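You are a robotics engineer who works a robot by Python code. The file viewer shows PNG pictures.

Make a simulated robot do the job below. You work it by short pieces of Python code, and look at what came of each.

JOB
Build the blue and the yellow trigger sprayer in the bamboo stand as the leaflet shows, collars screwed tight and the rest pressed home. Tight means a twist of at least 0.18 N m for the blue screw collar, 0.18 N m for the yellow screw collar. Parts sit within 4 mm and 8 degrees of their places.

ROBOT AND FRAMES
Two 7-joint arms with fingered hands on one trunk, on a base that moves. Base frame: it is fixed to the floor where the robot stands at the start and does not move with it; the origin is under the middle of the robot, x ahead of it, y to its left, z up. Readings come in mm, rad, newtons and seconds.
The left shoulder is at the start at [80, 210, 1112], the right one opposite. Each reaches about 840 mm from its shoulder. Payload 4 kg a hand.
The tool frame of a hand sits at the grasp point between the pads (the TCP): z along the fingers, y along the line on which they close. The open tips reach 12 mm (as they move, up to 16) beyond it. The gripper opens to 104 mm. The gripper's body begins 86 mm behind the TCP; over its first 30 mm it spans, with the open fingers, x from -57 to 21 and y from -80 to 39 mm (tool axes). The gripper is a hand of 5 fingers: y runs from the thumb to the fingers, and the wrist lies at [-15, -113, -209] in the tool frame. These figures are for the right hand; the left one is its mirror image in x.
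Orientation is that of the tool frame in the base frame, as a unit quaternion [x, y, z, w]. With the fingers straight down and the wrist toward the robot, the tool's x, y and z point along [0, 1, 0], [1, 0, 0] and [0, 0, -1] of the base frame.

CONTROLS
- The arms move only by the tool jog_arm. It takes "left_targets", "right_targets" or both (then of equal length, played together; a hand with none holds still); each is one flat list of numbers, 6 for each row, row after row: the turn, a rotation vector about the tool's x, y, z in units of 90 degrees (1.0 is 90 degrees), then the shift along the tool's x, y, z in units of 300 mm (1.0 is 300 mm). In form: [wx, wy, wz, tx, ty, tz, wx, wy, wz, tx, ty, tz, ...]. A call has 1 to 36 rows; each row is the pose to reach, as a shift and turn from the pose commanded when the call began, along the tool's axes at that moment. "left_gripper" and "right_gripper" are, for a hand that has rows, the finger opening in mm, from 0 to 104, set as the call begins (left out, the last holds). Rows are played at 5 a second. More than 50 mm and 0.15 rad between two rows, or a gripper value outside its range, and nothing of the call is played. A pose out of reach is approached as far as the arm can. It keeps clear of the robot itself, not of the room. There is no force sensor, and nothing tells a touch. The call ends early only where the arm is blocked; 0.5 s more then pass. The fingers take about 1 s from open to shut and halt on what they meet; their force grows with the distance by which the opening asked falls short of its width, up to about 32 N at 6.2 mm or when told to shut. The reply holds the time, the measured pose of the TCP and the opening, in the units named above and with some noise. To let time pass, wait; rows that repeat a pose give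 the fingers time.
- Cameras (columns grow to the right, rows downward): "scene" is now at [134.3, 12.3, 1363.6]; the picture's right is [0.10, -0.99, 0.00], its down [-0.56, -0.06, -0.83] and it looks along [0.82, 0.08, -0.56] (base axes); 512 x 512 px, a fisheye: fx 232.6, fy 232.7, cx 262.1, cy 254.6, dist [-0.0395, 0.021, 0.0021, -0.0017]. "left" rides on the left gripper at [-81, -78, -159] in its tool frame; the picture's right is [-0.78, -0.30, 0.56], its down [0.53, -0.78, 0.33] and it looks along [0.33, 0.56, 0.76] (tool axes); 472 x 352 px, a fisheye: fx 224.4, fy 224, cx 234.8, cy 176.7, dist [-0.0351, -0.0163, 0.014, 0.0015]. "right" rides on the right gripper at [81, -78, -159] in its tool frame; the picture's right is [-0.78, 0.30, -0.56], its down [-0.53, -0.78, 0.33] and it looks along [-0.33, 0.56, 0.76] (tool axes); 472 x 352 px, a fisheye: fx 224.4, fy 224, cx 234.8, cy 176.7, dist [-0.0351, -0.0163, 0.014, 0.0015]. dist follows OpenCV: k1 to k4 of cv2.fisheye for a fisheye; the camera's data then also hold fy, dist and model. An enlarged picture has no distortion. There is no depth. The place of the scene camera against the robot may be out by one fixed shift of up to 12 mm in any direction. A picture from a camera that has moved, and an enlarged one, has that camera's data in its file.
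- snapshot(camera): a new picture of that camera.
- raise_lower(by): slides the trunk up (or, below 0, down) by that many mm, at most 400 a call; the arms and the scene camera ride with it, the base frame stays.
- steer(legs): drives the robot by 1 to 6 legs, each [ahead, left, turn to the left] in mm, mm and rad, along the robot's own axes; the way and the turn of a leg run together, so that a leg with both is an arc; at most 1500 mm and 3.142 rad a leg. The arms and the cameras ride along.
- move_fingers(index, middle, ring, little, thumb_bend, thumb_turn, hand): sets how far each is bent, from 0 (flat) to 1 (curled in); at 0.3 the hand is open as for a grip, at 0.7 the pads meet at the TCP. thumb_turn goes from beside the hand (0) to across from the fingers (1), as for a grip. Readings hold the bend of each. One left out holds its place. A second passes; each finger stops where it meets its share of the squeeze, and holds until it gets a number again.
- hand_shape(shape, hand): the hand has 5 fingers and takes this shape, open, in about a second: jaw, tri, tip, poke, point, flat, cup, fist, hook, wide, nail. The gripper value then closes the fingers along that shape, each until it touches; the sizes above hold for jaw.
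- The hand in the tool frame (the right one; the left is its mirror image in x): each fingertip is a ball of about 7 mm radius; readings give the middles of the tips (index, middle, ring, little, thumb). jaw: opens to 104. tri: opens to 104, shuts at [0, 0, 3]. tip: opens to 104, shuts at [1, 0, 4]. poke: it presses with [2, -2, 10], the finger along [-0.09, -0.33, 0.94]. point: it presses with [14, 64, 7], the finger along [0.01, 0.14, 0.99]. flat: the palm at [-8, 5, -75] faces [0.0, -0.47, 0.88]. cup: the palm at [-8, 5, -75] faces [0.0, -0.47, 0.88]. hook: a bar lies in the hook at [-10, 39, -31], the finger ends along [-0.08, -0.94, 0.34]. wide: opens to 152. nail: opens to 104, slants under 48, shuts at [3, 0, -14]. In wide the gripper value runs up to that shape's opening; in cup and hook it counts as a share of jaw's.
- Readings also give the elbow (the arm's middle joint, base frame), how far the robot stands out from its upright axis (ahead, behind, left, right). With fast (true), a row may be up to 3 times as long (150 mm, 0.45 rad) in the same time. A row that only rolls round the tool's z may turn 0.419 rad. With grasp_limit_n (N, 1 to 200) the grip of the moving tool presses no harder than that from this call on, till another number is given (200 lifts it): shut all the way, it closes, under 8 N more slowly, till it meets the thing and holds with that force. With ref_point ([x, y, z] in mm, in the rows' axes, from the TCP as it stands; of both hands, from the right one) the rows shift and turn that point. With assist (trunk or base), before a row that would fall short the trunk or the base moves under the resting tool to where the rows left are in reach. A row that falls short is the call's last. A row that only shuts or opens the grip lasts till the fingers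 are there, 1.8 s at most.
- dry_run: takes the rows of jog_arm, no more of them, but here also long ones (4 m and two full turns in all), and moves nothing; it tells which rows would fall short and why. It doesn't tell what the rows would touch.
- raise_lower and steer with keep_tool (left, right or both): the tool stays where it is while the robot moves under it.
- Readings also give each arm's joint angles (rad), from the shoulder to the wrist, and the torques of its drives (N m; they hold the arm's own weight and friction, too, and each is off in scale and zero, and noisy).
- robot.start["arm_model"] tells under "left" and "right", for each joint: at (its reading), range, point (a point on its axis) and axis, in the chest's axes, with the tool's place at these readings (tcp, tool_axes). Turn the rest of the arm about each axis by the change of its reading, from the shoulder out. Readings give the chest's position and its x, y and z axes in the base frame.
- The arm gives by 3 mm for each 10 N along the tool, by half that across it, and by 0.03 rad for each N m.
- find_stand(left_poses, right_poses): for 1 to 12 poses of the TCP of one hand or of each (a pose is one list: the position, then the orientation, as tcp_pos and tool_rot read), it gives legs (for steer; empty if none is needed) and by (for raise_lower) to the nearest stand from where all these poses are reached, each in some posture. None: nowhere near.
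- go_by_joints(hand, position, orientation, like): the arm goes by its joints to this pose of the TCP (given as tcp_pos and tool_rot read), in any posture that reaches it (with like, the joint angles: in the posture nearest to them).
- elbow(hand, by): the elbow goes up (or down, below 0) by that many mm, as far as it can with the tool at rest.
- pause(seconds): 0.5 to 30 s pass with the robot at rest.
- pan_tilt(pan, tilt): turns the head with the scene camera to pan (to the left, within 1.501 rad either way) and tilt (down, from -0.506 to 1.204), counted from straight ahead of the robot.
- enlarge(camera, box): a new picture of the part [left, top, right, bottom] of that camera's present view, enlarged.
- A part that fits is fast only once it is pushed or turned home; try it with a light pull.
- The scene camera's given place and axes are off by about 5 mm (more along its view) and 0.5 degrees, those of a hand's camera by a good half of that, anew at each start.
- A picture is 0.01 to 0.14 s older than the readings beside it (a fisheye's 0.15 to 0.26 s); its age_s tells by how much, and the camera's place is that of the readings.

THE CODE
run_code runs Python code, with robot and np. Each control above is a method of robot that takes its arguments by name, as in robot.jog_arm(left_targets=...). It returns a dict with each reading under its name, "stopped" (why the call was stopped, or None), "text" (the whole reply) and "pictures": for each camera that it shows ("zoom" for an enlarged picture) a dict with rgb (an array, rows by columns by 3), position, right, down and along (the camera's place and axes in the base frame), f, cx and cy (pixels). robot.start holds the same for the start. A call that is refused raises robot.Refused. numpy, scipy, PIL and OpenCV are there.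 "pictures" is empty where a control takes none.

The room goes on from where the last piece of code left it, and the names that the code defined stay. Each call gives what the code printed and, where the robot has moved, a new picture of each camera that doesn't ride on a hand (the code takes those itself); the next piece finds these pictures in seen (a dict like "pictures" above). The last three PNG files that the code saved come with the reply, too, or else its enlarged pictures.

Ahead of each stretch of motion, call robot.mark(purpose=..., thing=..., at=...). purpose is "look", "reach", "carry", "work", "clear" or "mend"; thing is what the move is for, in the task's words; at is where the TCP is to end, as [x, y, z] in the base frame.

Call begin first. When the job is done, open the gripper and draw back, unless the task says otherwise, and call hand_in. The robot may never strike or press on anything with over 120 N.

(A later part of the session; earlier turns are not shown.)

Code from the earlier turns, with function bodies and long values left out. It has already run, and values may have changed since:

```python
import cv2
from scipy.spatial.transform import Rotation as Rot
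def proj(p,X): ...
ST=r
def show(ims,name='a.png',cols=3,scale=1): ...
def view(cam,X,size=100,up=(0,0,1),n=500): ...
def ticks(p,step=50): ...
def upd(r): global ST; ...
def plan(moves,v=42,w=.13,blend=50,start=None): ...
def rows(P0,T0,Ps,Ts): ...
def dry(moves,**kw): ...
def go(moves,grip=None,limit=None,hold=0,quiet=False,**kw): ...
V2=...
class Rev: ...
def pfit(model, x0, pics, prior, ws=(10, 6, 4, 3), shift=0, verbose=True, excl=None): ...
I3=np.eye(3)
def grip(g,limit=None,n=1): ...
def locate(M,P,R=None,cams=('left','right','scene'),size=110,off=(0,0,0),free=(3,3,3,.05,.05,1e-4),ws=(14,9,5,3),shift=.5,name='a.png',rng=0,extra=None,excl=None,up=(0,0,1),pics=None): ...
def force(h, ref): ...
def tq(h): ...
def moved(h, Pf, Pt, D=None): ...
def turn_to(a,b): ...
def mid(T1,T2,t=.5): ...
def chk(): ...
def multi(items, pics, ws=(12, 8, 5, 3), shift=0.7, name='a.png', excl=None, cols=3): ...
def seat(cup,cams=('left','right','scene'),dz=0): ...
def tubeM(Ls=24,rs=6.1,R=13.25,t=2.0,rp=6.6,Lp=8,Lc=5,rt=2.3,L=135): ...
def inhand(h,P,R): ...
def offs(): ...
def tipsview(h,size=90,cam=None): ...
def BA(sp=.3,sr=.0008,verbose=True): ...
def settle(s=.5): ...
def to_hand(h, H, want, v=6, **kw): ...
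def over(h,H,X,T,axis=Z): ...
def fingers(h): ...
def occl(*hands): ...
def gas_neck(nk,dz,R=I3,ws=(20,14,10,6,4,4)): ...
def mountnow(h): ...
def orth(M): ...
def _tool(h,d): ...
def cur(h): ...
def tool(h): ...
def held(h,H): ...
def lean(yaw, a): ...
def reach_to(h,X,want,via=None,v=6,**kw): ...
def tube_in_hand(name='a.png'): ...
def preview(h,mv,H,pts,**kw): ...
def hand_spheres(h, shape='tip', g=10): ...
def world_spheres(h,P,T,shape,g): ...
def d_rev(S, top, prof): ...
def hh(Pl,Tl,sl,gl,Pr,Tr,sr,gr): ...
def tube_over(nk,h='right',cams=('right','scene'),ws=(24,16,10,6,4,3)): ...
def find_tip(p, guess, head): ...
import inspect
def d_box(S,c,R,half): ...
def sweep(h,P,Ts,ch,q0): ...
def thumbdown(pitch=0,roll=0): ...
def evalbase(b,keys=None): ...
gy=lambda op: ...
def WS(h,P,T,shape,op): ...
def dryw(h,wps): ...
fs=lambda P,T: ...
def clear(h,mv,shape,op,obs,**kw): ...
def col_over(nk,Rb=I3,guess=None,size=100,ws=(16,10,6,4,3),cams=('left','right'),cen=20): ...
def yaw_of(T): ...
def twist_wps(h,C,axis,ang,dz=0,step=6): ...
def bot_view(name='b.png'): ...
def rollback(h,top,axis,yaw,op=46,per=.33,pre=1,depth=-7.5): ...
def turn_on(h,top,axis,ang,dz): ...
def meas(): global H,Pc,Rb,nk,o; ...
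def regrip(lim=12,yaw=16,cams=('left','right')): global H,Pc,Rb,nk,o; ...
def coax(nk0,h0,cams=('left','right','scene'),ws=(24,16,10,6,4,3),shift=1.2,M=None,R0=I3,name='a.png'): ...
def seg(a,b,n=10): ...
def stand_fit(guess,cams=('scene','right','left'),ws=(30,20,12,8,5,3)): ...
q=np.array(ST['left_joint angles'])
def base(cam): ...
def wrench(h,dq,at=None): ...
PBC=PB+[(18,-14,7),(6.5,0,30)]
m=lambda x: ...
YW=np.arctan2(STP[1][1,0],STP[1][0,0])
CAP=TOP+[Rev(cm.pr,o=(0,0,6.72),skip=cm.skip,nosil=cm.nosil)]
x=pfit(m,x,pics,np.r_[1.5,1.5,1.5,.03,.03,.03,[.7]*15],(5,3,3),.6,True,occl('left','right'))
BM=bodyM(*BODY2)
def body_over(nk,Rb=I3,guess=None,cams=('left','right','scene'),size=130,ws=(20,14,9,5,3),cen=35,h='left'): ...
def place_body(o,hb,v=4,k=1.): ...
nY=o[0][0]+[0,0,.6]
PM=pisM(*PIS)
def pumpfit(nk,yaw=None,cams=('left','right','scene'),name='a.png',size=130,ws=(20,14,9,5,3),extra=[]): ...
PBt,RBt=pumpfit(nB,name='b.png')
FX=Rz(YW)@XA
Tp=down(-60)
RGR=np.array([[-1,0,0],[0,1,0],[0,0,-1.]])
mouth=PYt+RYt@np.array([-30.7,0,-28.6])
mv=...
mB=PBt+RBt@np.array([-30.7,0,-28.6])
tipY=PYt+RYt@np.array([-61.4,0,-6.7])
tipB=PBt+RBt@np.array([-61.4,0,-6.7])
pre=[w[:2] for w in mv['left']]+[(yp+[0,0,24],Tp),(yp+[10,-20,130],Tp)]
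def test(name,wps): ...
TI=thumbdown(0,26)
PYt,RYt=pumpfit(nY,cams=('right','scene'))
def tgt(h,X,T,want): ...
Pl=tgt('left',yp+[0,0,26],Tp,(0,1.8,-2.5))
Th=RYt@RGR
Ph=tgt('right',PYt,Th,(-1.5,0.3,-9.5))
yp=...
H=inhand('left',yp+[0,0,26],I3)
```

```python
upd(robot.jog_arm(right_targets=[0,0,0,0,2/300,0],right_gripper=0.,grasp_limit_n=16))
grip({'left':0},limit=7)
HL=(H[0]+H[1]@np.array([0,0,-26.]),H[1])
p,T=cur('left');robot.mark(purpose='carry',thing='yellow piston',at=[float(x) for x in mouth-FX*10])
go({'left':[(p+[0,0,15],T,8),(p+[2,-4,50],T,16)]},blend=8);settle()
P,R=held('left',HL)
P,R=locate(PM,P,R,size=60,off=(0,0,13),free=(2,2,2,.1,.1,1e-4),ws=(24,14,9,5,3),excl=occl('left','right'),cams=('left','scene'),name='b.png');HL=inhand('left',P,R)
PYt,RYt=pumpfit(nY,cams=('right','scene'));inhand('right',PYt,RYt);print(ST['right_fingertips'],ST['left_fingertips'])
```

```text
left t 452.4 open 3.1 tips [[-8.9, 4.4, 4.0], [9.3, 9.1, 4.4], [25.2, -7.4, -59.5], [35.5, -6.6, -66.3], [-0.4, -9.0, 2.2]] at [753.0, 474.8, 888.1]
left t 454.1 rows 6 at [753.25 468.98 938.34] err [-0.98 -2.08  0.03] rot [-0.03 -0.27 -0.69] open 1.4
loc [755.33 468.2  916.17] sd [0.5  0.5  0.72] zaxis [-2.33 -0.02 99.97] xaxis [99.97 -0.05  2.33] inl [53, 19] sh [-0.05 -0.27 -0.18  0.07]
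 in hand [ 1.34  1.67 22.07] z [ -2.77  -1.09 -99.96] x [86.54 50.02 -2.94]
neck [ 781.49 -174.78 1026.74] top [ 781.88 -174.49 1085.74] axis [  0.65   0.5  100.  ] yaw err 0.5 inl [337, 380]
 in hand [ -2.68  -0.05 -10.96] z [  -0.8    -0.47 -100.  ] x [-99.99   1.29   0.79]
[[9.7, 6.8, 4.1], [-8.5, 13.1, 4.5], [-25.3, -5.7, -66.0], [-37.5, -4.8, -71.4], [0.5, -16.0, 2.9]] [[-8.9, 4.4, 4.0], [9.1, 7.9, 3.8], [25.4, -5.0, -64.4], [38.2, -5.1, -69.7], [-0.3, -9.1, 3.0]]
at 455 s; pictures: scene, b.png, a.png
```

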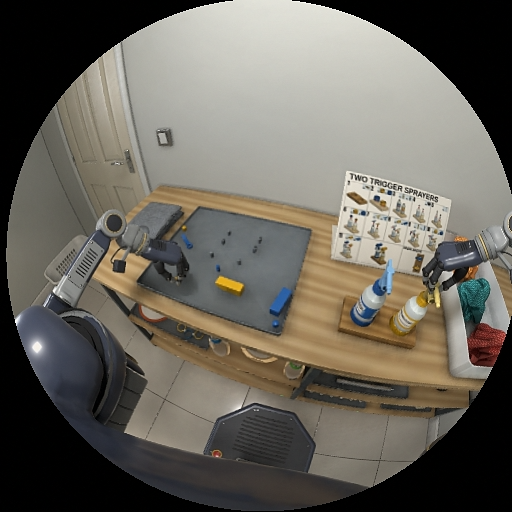

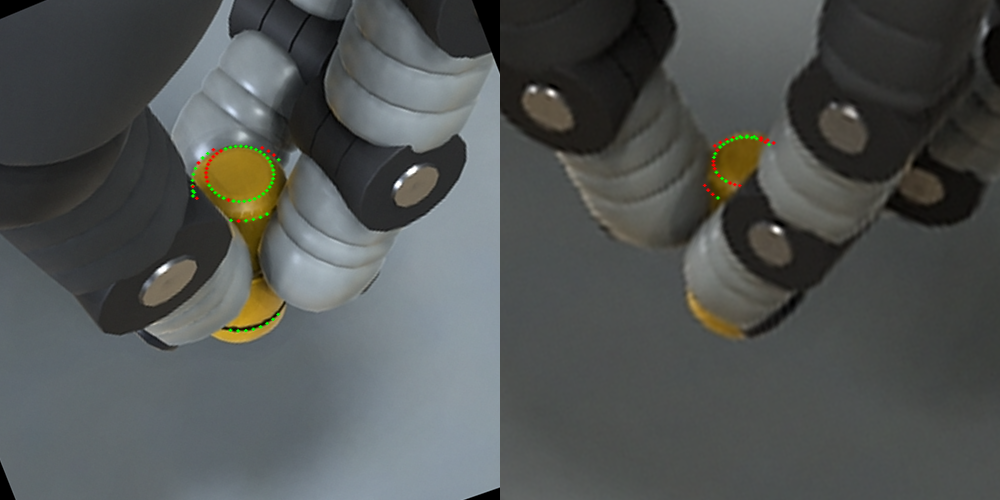

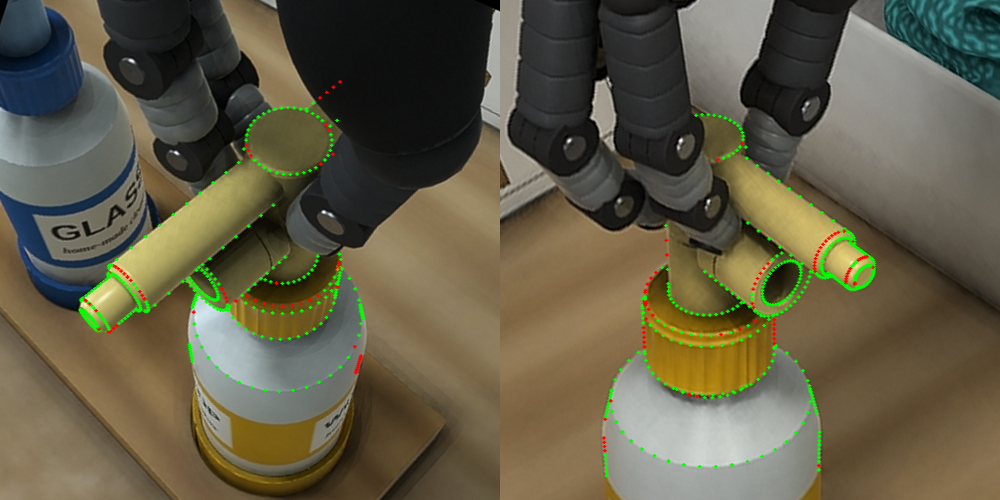

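```python
def d_cap(S,a,b,r):
    d=b-a;t=np.clip((S[:,:3]-a)@d/(d@d),0,1);return np.linalg.norm(S[:,:3]-a-t[:,None]*d,axis=1)-r-S[:,3]
EXTRA={'Y':[],'B':[]}
def d_pump(S,top,R,key):
    L=lambda *v: top+R@np.array(v,float)
    caps=[((-57,0,-6.7),(-50,0,-6.7),4.6),((-46,0,-6.7),(0,0,-6.7),6.6),((0,0,-8),(0,0,-50),10.7),((10,0,-9),(28,0,-9),9),((-24,0,-28.6),(0,0,-28.6),9.9)]+EXTRA[key]
    return min([d_cap(S,L(*a),L(*b),r).min() for a,b,r in caps]+[d_rev(S,top-[0,0,59],PBC).min()])
def clr(h,mv,shape,op,part=None,other=None,**kw):
    pl=plan(mv,**kw);o={'Y':[],'B':[],'hand':[],'low':[]};oh='right' if h=='left' else 'left'
    for i,(p,t) in enumerate(zip(*pl[h])):
        S=WS(h,p,t,shape,op)
        if part is not None: S=np.r_[S,np.c_[p+part[:,:3]@t.T,part[:,3]]]
        o['Y'].append(int(d_pump(S,PYt,RYt,'Y')));o['B'].append(int(d_pump(S,PBt,RBt,'B')));o['low'].append(int((S[:,2]-S[:,3]).min()))
        if other:
            q=(pl[oh][0][i],pl[oh][1][i]) if oh in pl else cur(oh);B_=WS(oh,*q,*other)
            o['hand'].append(int((np.linalg.norm(S[:,None,:3]-B_[None,:,:3],axis=2)-S[:,None,3]-B_[None,:,3]).min()))
    for k,v in o.items():
        if v: print(k,v)
def aim(h,H,T,axis):
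    # turn T the least so that the held part's z points along axis
    return turn_to(T@H[1][:,2],axis)@T
HL=(np.array([1.2,1.7,23.]),HL[1])
mouth=PYt+RYt@np.array([-30.7,0,-28.6]);fx=RYt[:,0]
Ti=aim('left',HL,TI,-fx);Pn=tgt('left',mouth-fx*9,Ti,HL[0])
p,T=cur('left');PIS_S=np.array([[1,1.7,17,6.5]])
mv={'left':[(np.array([790,200,1100.]),mid(T,Ti,.3)),(np.array([705,10,1135.]),mid(T,Ti,.6)),(np.array([675,-105,1085.]),mid(T,Ti,.92)),(Pn-fx*42,Ti,20),(Pn,Ti,10)]}
clr('left',mv,'tri',2,PIS_S,other=('tri',12),blend=30);r=dry(mv,blend=30)
```

```text
Y [549, 513, 479, 447, 415, 385, 352, 319, 283, 249, 218, 188, 160, 135, 111, 89, 69, 50, 36, 27, 19, 14, 11, 9, 5]
B [425, 391, 358, 326, 293, 259, 229, 199, 166, 134, 105, 81, 62, 43, 31, 36, 54, 74, 88, 102, 107, 105, 102, 99, 97]
hand [541, 501, 460, 420, 381, 343, 305, 269, 233, 201, 171, 144, 121, 105, 98, 91, 80, 72, 68, 64, 56, 48, 39, 30, 25]
low [925, 946, 967, 989, 1010, 1032, 1053, 1074, 1085, 1093, 1101, 1109, 1113, 1107, 1095, 1078, 1053, 1032, 1019, 1006, 999, 997, 997, 997, 997]
25 rows: every row is in reach
left fingertips at the last pose, as now bent (base frame): [[725.0, -165.0, 1046.0], [724.0, -176.0, 1060.0], [656.0, -166.0, 1082.0], [651.0, -170.0, 1093.0], [725.0, -157.0, 1059.0]]
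at 455 s; pictures: scene
```

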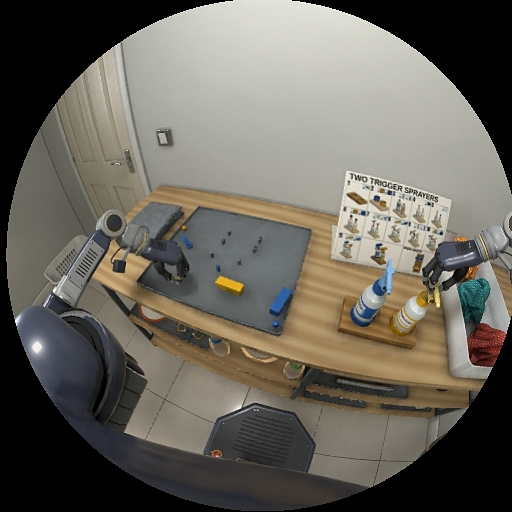

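```python
go(mv,blend=30);settle()
def rel_fit(top,Rp,M,guess,cen,size=80,cams=('left','right','scene'),ws=(20,14,9,5,3),free=(2,2,2,.05,.05,1e-4),ex=True,n=500,extra=None,pfree=(1.5,1.5,1,.01,.01,.015)):
    C=top+Rp@np.array(cen,float);pics=[view(c,C,size,n=n) for c in cams];rel_fit.pics=pics
    PUMP=BM+[Rev(c.pr,o=c.o+np.array([0,0,-59.]),skip=c.skip,nosil=c.nosil) for c in CAP]+(extra or [])
    o=multi([(PUMP,top,Rp,pfree),(M,guess[0],guess[1],free)],pics,ws=ws,shift=.8,excl=occl('left','right') if ex else None)
    print('in pump frame',o[0][1].T@(o[1][0]-o[0][0]),'z',o[0][1].T@o[1][1][:,2]*100,'x',o[0][1].T@o[1][1][:,0]*100)
    return o,inhand('left',*o[1])
o,H=rel_fit(PYt,RYt,PM,held('left',HL),(-36,0,-24))
show([p['rgb'] for p in rel_fit.pics],'b.png',3)
```

```text
left t 460.9 rows 25 at [ 718.91 -165.74 1054.9 ] err [-0.61  0.31 -2.74] rot [ 2.61 -1.26 -0.02] open 1.7
0 [ 782.26 -176.44 1085.49] z [  0.34  -0.63 100.  ] x [ 99.11 -13.3   -0.42] rel [0. 0. 0.] sd [0.39 0.41 0.29]
1 [ 741.4  -170.46 1052.05] z [-97.97  12.76  15.48] x [ -2.17 -83.43  55.09] rel [-40.85   5.98 -33.44] sd [0.38 0.42 0.32]
inl [155, 324, 343] sh [ 0.62  0.    0.34  0.25 -0.45  0.69]
in pump frame [-41.14   0.3  -33.62] z [-98.86  -0.3   15.06] x [  8.72 -82.66  55.6 ]
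 in hand [-0.87  3.42 22.89] z [  9.97  -9.22 -99.07] x [86.29 50.38  3.99]
at 462 s; pictures: scene, a.png, b.png
```

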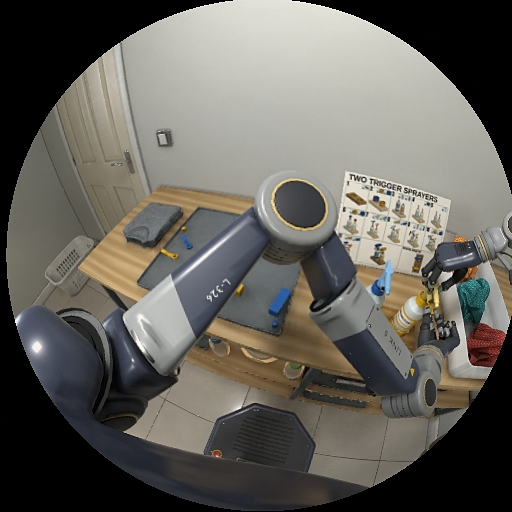

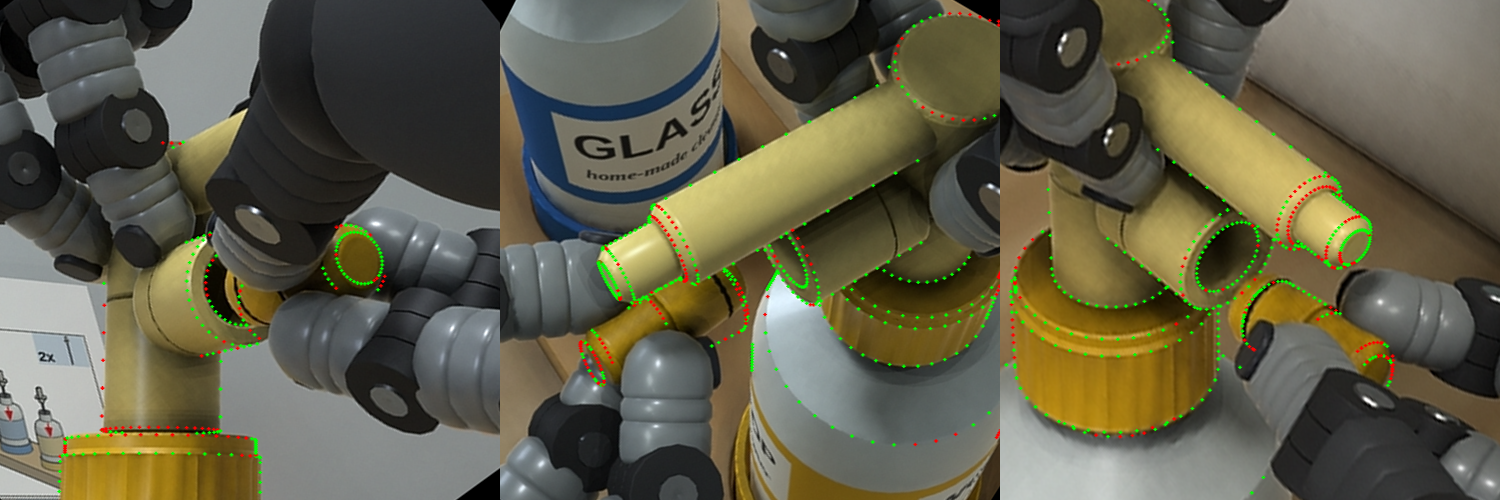

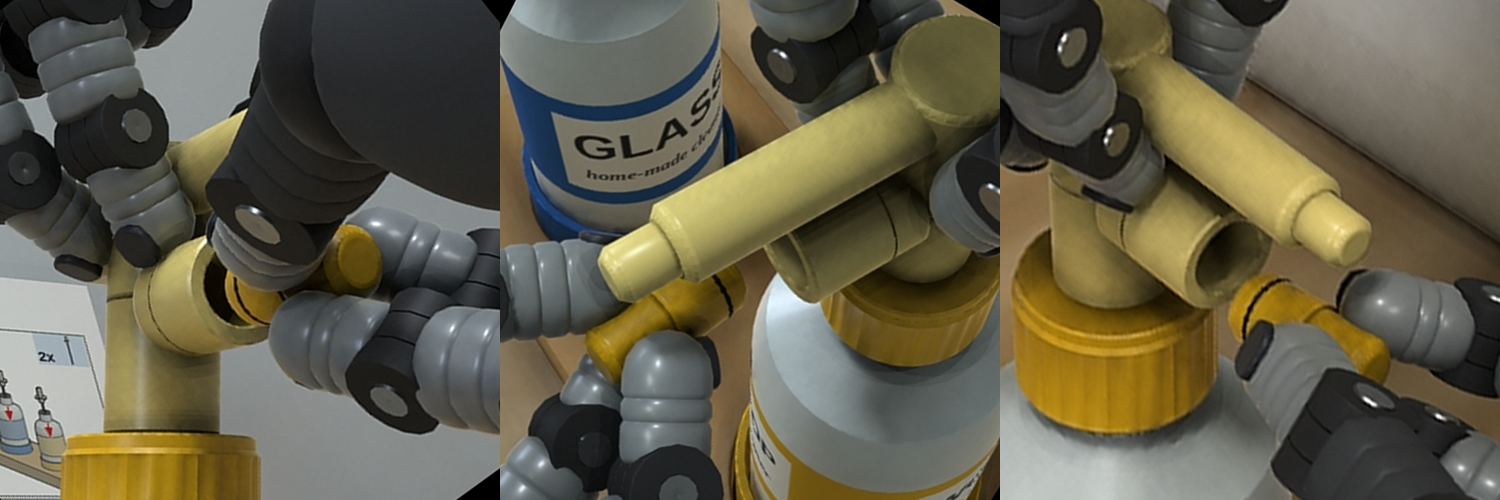

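```python
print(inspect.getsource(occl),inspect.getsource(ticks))
C=o[1][0]+o[1][1][:,2]*10
pcs=[view(c,C,48,n=600) for c in('left','right','scene')]
show([ticks(p) if True else p['rgb'] for p in pcs],'a.png',3)
print([ (k,[ (q['cam'] if 'cam' in q else list(q.keys())) for q in v]) for k,v in V2.items() if k in('ypis','bpis')])
show([q['rgb'] for k in('ypis','bpis') for q in V2[k]],'b.png',3)
```

```text
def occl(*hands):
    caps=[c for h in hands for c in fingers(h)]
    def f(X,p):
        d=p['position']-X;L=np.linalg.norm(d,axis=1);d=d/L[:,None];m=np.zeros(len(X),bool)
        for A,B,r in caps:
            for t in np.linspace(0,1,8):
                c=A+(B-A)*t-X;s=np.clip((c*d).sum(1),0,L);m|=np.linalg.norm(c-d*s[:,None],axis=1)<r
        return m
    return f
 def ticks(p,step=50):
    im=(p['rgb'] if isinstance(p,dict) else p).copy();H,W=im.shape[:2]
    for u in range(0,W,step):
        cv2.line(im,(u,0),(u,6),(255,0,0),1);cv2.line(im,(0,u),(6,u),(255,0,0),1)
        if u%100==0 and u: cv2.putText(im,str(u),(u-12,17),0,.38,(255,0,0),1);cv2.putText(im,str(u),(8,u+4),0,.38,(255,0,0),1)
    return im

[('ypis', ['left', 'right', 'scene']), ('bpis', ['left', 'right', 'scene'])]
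at 462 s; pictures: a.png, b.png
```

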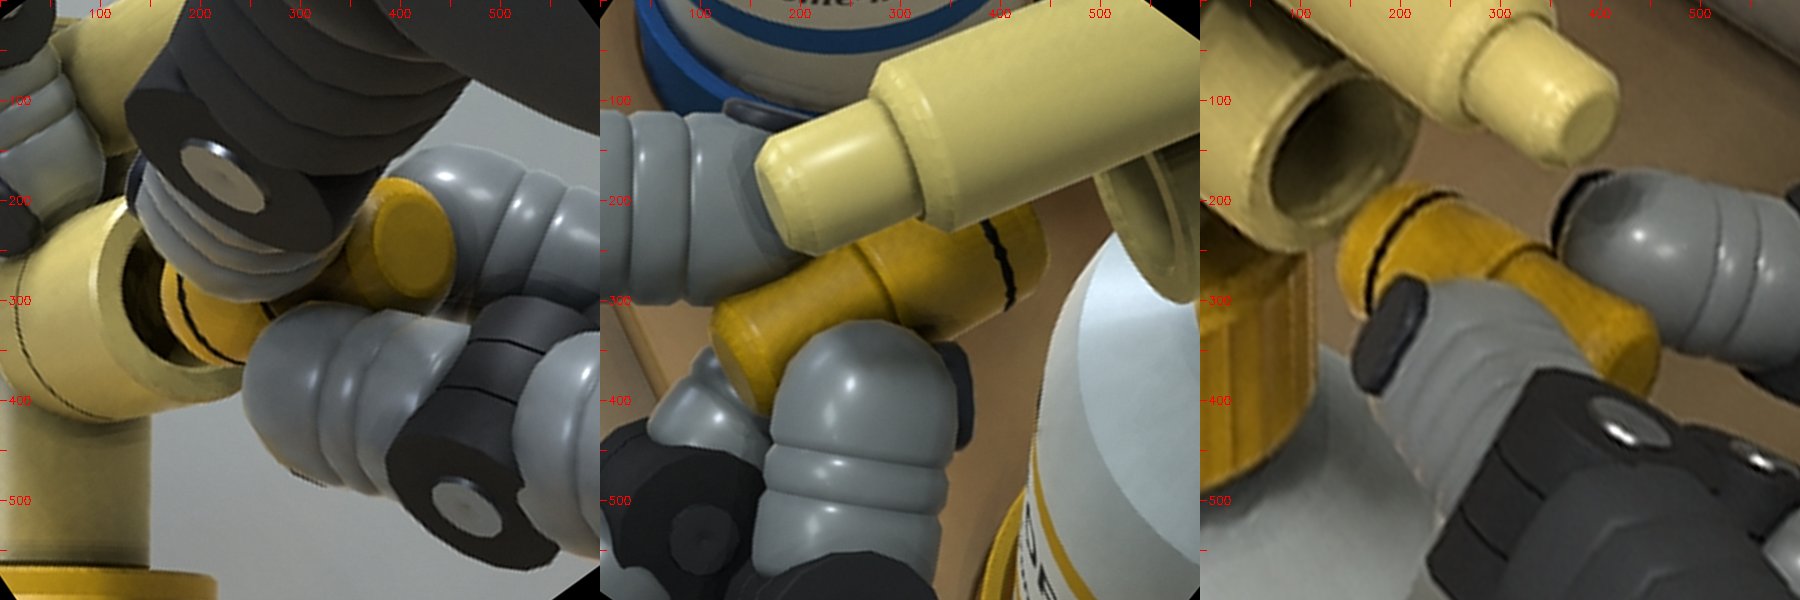

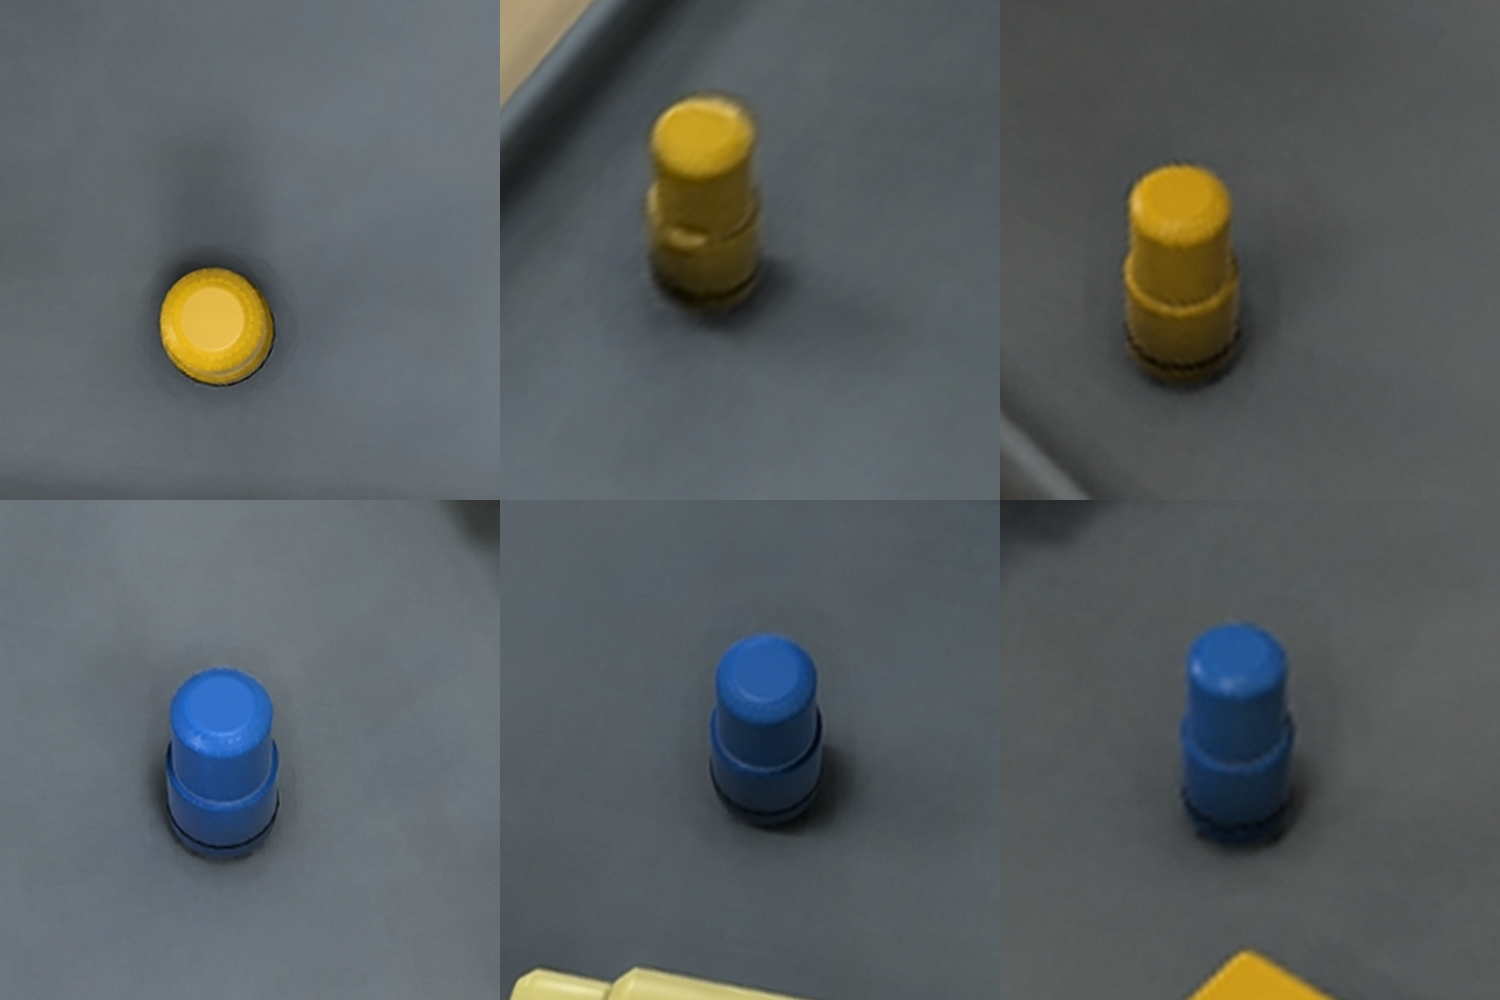

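```python
def pis2(H=26,R=6.1,r=5.4,h1=13.6,c=2.0,hr=3.6,cb=1.4):
    return [Rev([(0,0),(R-cb,0),(R,cb),(R+.05,hr-.35),(R+.05,hr+.35),(R,h1),(r,h1+.4),(r,H-c),(r-c,H),(0,H)],skip=(2,6))]
D0=np.array([26,6.1,5.4,13.6,2.0,3.6,1.4])
def m(x):
    return [(PUMPM,x[:3],o[0][1]@Rot.from_rotvec(x[3:6]).as_matrix()),(pis2(*x[11:]),x[6:9],o[1][1]@Rot.from_rotvec([x[9],x[10],0]).as_matrix())]
PUMPM=BM+[Rev(c.pr,o=c.o+np.array([0,0,-59.]),skip=c.skip,nosil=c.nosil) for c in CAP]
pcs=[view(c,o[0][0]+o[0][1]@[-40,0,-24],66,n=660) for c in('left','right','scene')]
oc=occl('right')
x=pfit(m,np.r_[o[0][0],0,0,0,o[1][0],0,0,D0],pcs,np.r_[1,1,1,.01,.01,.01,1.5,1.5,1.5,.06,.06,.4,.15,.15,.6,.3,.5,.3],(16,11,7,5,3,3),.8,True,oc)
show(pfit.ims,'a.png',3);q=m(x);print(q[0][2].T@(q[1][1]-q[0][1]),q[0][2].T@q[1][2][:,2]*100);inhand('left',*q[1][1:])
```

```text
Traceback (most recent call last):
  File "code195", line 9, in <module>
    x=pfit(m,np.r_[o[0][0],0,0,0,o[1][0],0,0,D0],pcs,np.r_[1,1,1,.01,.01,.01,1.5,1.5,1.5,.06,.06,.4,.15,.15,.6,.3,.5,.3],(16,11,7,5,3,3),.8,True,oc)
  File "code24", line 65, in pfit
    r=res(x);J=np.stack([(res(x+np.eye(len(x))[k]*min(pr[k]*.01,.01))-r)/min(pr[k]*.01,.01) for k in range(len(x))],1)
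  File "code24", line 62, in res
    def res(x): return np.concatenate([((proj(p,XT(x,i)[0][ok])-e[ok])*nn[ok]).sum(1) for i,(p,(e,nn,ok,v)) in enumerate(zip(pics,ob)) if ok.any()])
                                                ~~~~~~~~~~^^^^
IndexError: boolean index did not match indexed array along axis 0; size of axis is 1572 but size of corresponding boolean axis is 1552
at 462 s; pictures: 1845_zoom.png, 1846_zoom.png, 1847_zoom.png
```

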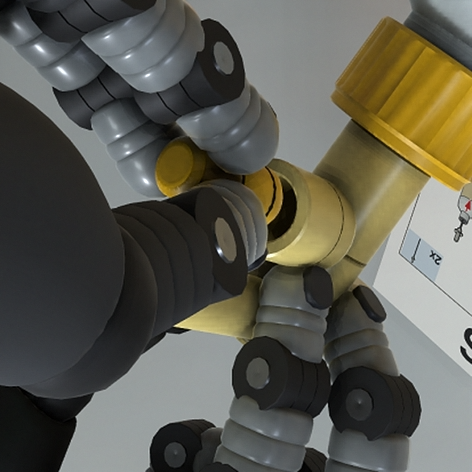

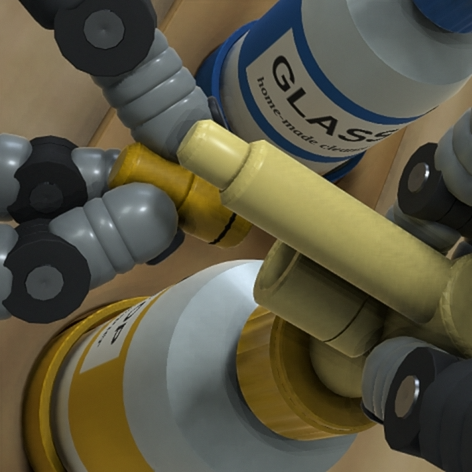

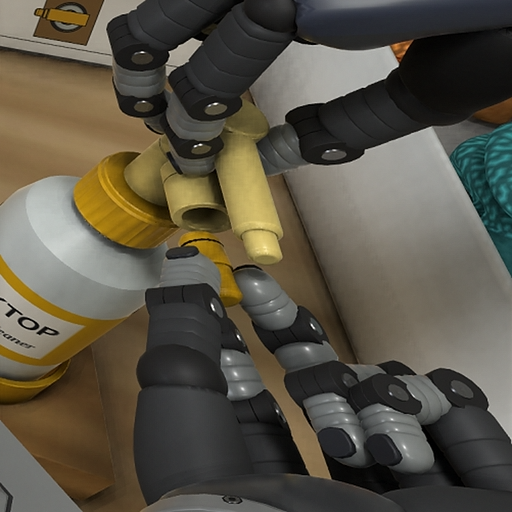

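```python
def pis2(H=26,R=6.1,r=5.4,h1=13.6,c=2.0,hr=3.6,cb=1.4):
    return [Rev([(0,0),(R-cb,0),(R,cb),(R+.05,hr-.35),(R+.05,hr+.35),(R,h1),(r,h1+.4),(r,H-c),(r-c,H),(0,H)],skip=(2,6),nosil=(1,2,3,5,7))]
x=pfit(m,np.r_[o[0][0],0,0,0,o[1][0],0,0,D0],pcs,np.r_[1,1,1,.01,.01,.01,1.5,1.5,1.5,.06,.06,.4,.15,.15,.6,.3,.5,.3],(16,11,7,5,3,3),.8,True,oc)
show(pfit.ims,'a.png',3);q=m(x);print(q[0][2].T@(q[1][1]-q[0][1]),q[0][2].T@q[1][2][:,2]*100);inhand('left',*q[1][1:])
```

```text
fit [ 782.03 -176.53 1085.35    0.     -0.      0.    741.72 -169.35 1053.09    0.08    0.03   25.44    6.04    5.35   13.12    1.38    3.46    1.71] inl [234, 290, 297] of [689, 568, 664] ('shift', array([ 0.35, -0.14,  0.48,  0.  , -0.72,  0.51]))
[-40.78   1.56 -32.44] [-99.24  -7.22   9.92]
 in hand [-0.43  1.95 23.07] z [  8.34  -0.73 -99.65] x [86.03 50.52  6.83]
at 462 s; pictures: a.png
```

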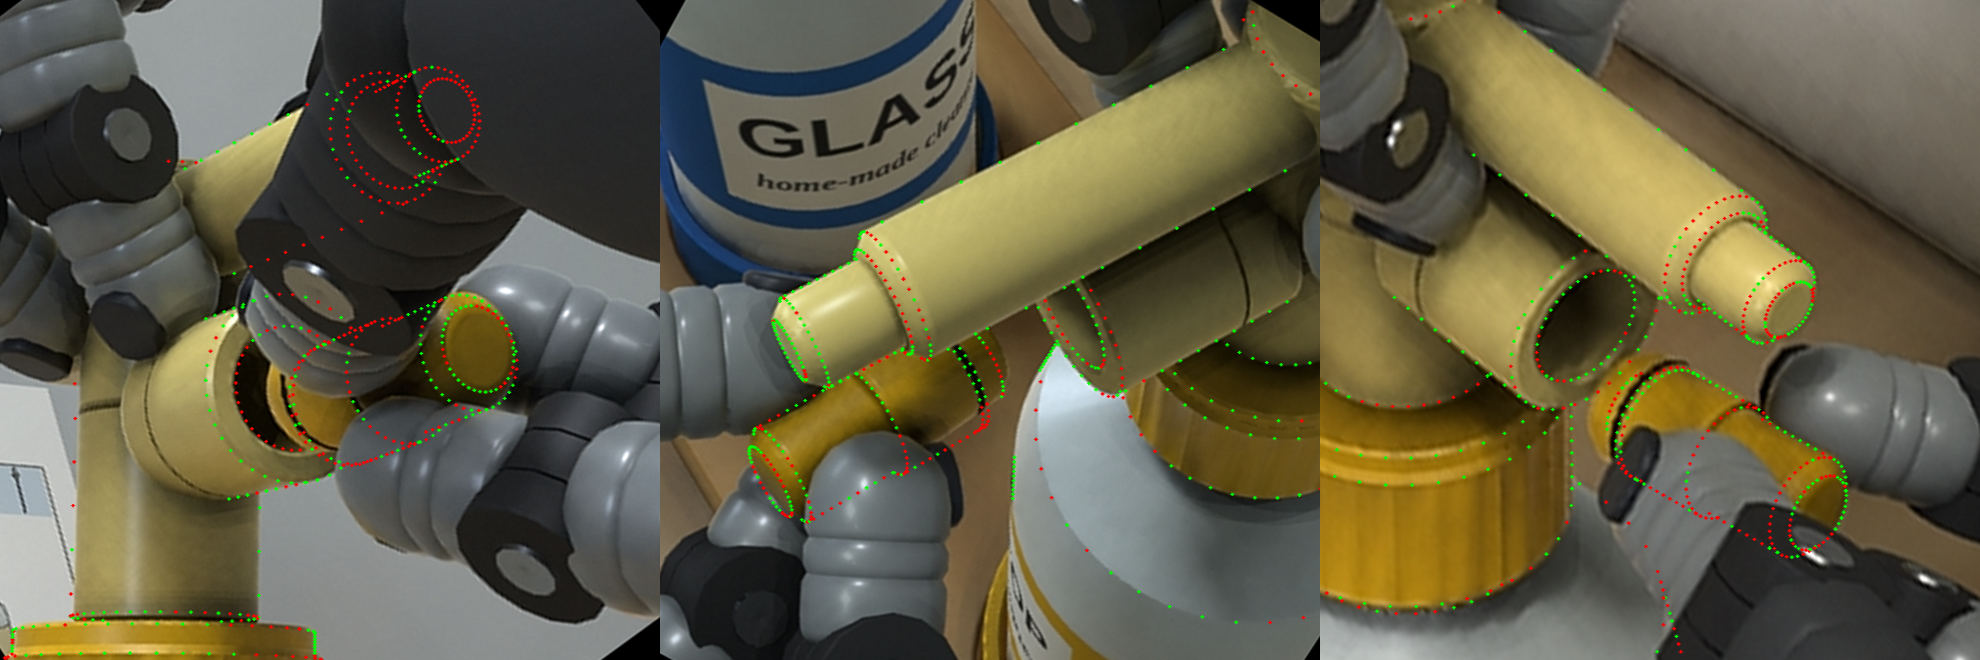

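```python
def colmask(p,col):
    k='m_'+col
    if k not in p:
        hsv=cv2.cvtColor(p['rgb'],cv2.COLOR_RGB2HSV).astype(int);Hh,S_,V=hsv[...,0],hsv[...,1],hsv[...,2]
        p[k]=((Hh>14)&(Hh<30)&(S_>190)&(V>35)) if col=='Y' else ((Hh>100)&(Hh<120)&(S_>165)&(V>25))
    return p[k]
def occ_col(col,C,rad,px=7,hands=('left','right')):
    # near C trust the part's colour; elsewhere use the finger model
    oc=occl(*hands)
    def f(X,p):
        k='d_%s%d'%(col,px)
        if k not in p: p[k]=cv2.dilate(colmask(p,col).astype(np.uint8),cv2.getStructuringElement(cv2.MORPH_ELLIPSE,(2*px+1,2*px+1)))>0
        uv=np.clip(np.round(proj(p,X)).astype(int),0,p['rgb'].shape[0]-1);near=C(X) if callable(C) else np.linalg.norm(X-C,axis=1)<rad
        return np.where(near,~p[k][uv[:,1],uv[:,0]],oc(X,p))
    return f
def near_axis(P,R,h0,h1,r):
    def f(X):
        q=(X-P)@R;return (np.hypot(q[:,0],q[:,1])<r)&(q[:,2]>h0)&(q[:,2]<h1)
    return f
def pis2(H=26,R=6.1,r=5.4,h1=13.6,c=2.0,hr=3.6,cb=1.4):
    return [Rev([(0,0),(R-cb,0),(R,cb),(R+.05,hr-.35),(R+.05,hr+.35),(R,h1),(r,h1+.4),(r,H-c),(r-c,H),(0,H)],skip=(6,),nosil=(1,2,3,5,7))]
x0=x.copy();x0[6:9]+=[.5,0,1];x0[11:]=[25.8,6.1,5.4,13.3,1.8,3.6,1.4]
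ex=occ_col('Y',near_axis(q[1][1],q[1][2],-2,29,8.5),0,9)
x=pfit(m,x0,pcs,np.r_[1,1,1,.01,.01,.01,1.5,1.5,1.5,.06,.06,.4,.1,.1,.6,.3,.4,.3],(11,7,5,3,3),.8,True,ex)
show(pfit.ims,'a.png',3);q=m(x);print(q[0][2].T@(q[1][1]-q[0][1]),q[0][2].T@q[1][2][:,2]*100);inhand('left',*q[1][1:])
```

```text
fit [ 781.81 -176.43 1085.42    0.     -0.     -0.    742.19 -167.97 1054.9     0.17    0.03   26.05    6.07    5.46   13.51    1.49    4.05    1.18] inl [199, 298, 297] of [421, 519, 592] ('shift', array([ 0.32, -0.07,  0.73, -0.01, -0.79,  0.42]))
[-40.27   2.91 -30.7 ] [-99.15 -12.72   2.86]
 in hand [ 0.58 -0.13 23.38] z [  4.35   7.27 -99.64] x [86.04 50.42  7.43]
at 462 s; pictures: a.png
```

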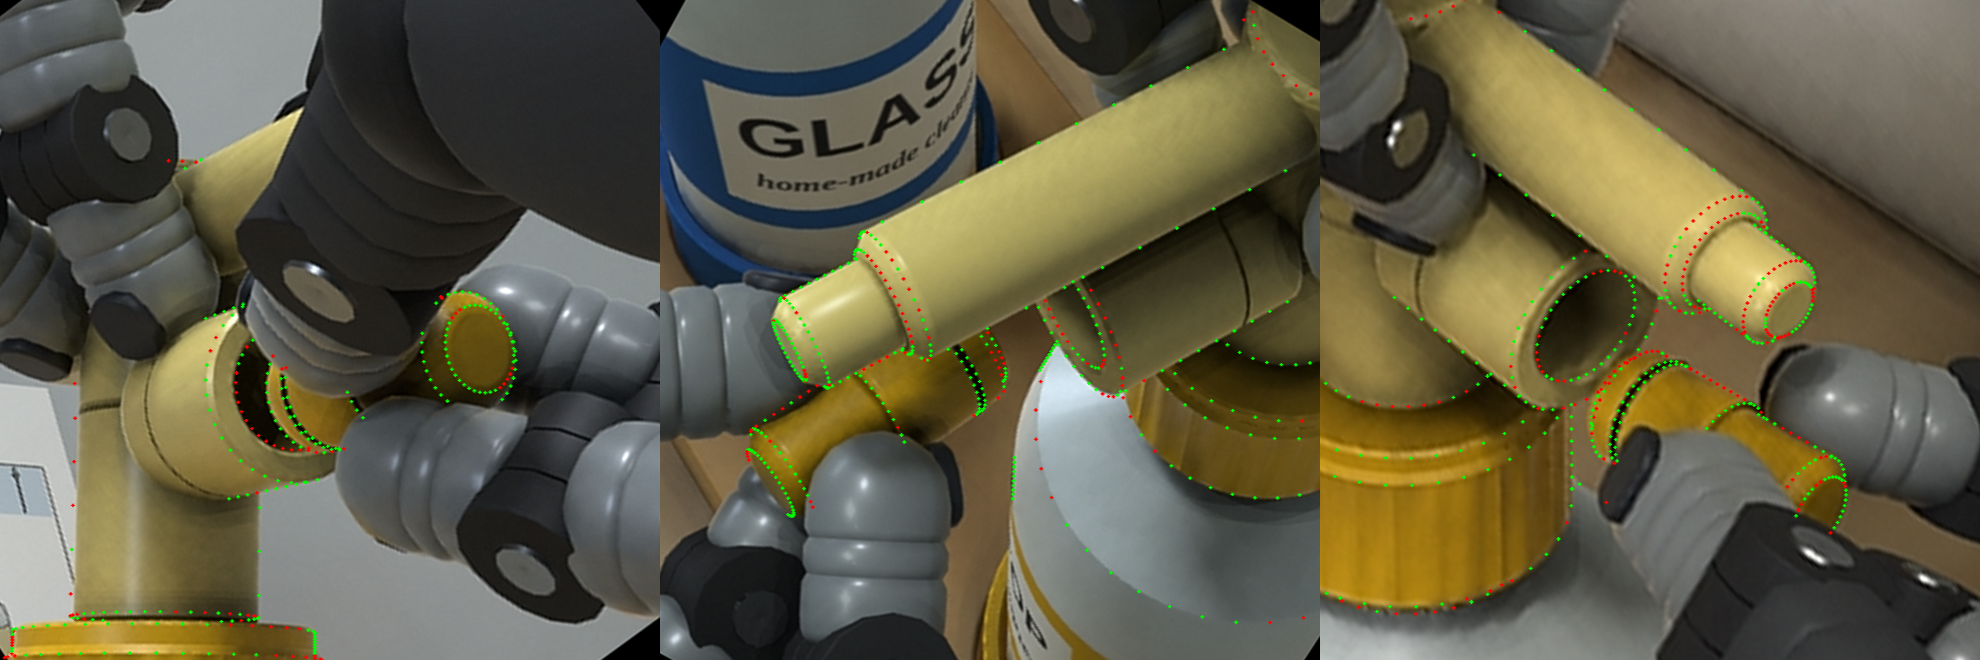

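```python
PM=pis2(26,6.08,5.43,13.5,1.6,4.0,1.3)
def pis_fit(top,Rp,guess,col,ws=(16,11,7,5,3,3),cams=('left','right','scene'),cen=(-38,0,-24),size=66,free=(1.5,1.5,1.5,.06,.06)):
    pcs=[view(c,top+Rp@np.array(cen,float),size,n=600) for c in cams];pis_fit.pics=pcs
    m=lambda x:[(PUMPM,x[:3],Rp@Rot.from_rotvec(x[3:6]).as_matrix()),(PM,x[6:9],guess[1]@Rot.from_rotvec([x[9],x[10],0]).as_matrix())]
    x=np.r_[top,0,0,0,guess[0],0,0]
    for w in(ws,ws[2:]):
        q=m(x);x=pfit(m,x,pcs,np.r_[1.5,1.5,1,.01,.01,.015,free],w,.8,False,occ_col(col,near_axis(q[1][1],q[1][2],-2,29,8.5),0,12 if w is ws else 8))
    q=m(x);show(pfit.ims,'a.png',3);print('pump',q[0][1],'yaw err %.1f'%np.degrees(np.arctan2(q[0][2][1,0],q[0][2][0,0])-YW),'tilt',q[0][2][:,2]*100,'inl',pfit.n)
    print('piston in pump',q[0][2].T@(q[1][1]-q[0][1]),q[0][2].T@q[1][2][:,2]*100);return [e[1:] for e in q],inhand('left',*q[1][1:])
def line_up(o,local,k=1.):
    (top,Rp),(P,R)=o;D=Rot.from_rotvec(Rot.from_matrix(turn_to(R[:,2],-Rp[:,0])).as_rotvec()*k).as_matrix()
    return moved('left',P,top+Rp@np.array(local,float),D)
o=[e[1:] for e in q];HL=inhand('left',*o[1])
Pn,Tn=line_up(o,(-34,0,-28.6),.9)
go({'left':[(Pn,Tn,3)]},w=.05);settle()
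o,H=pis_fit(*o[0],held('left',HL),'Y')
```

```text
in hand [ 0.58 -0.13 23.38] z [  4.35   7.27 -99.64] x [86.04 50.42  7.43]
left t 462.6 rows 3 at [ 726.01 -166.06 1057.83] err [0.84 0.74 1.45] rot [-0.29  1.64 -2.64] open 2.7
pump [ 782.04 -175.65 1085.53] yaw err 0.4 tilt [  0.41  -0.47 100.  ] inl [157, 231, 278]
piston in pump [-34.29   0.99 -27.33] [-99.99   0.69  -0.77]
 in hand [ 0.59 -0.07 22.38] z [  3.41   8.09 -99.61] x [86.06 50.45  7.05]
at 463 s; pictures: scene, a.png
```

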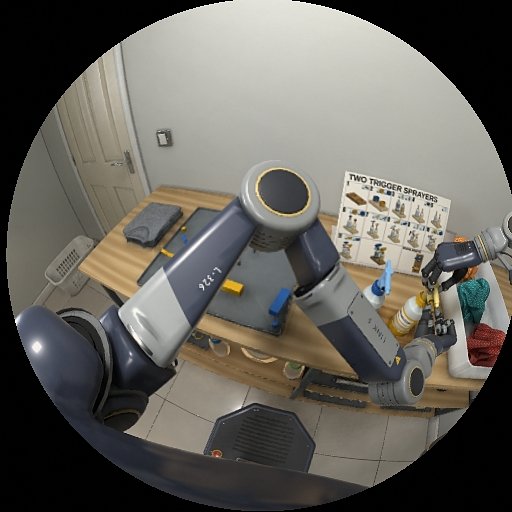

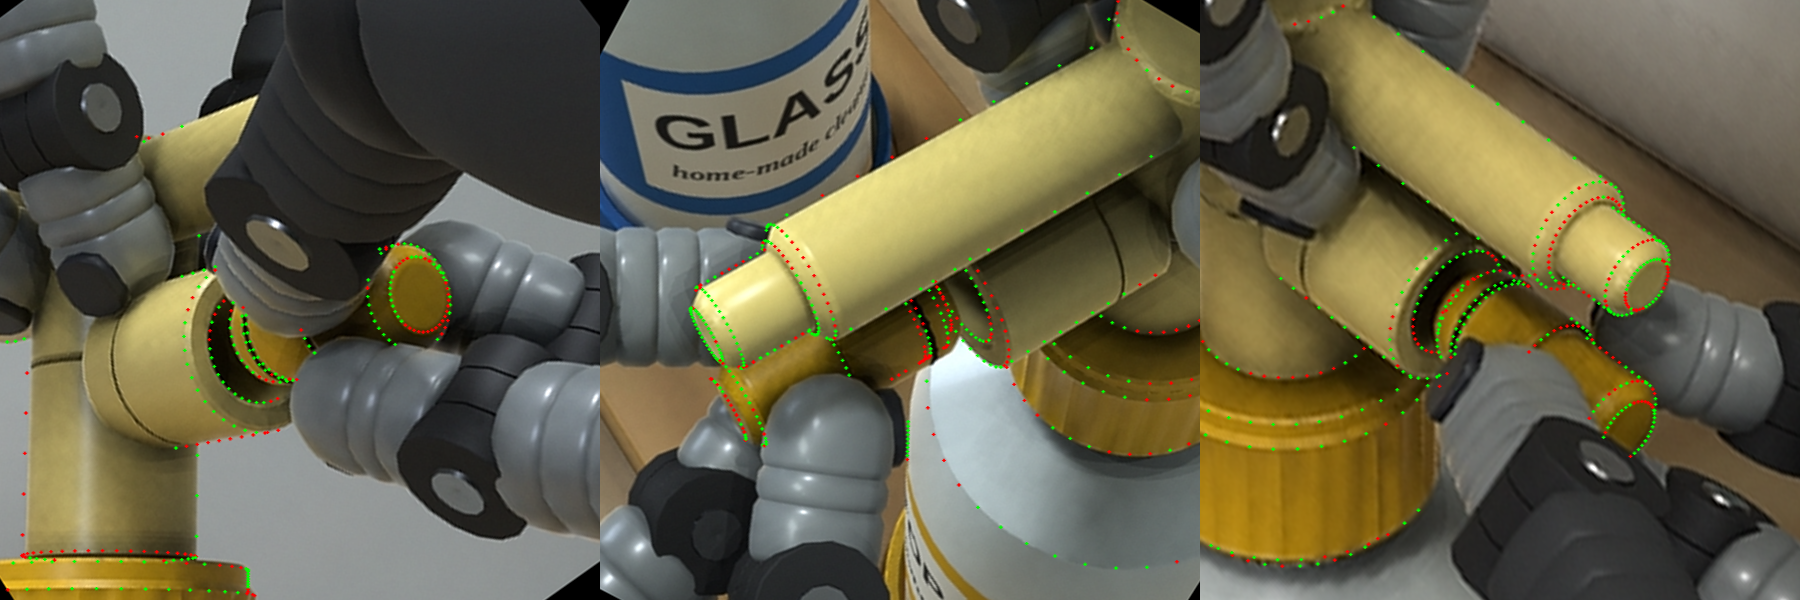

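```python
HL=H;top,Rp=o[0];p,T=cur('left');t0=tq('left')
d=Rp@np.array([0,-.6,-1.1])
robot.mark(purpose='work',thing='yellow piston',at=[float(x) for x in p+d+Rp[:,0]*17])
go({'left':[(p+d+Rp[:,0]*1.5,T,2),(p+d+Rp[:,0]*13,T,3)]},blend=1.5);settle();print(force('left',t0))
o,H=pis_fit(top,Rp,held('left',HL),'Y')
show([q['rgb'] for q in pis_fit.pics],'b.png',3)
```

```text
left t 464.4 rows 6 at [ 738.78 -167.21 1054.88] err [-0.18  0.73 -1.8 ] rot [ 0.22 -0.52  1.4 ] open 2.7
[ 0.45 -1.75 -0.48]
pump [ 782.18 -176.5  1085.2 ] yaw err 0.2 tilt [  0.37  -0.83 100.  ] inl [82, 180, 198]
piston in pump [-21.61   0.43 -28.05] [-99.99   1.49  -0.04]
 in hand [ 2.97  0.14 23.03] z [  3.55   6.64 -99.72] x [86.08 50.49  6.42]
at 465 s; pictures: scene, a.png, b.png
```

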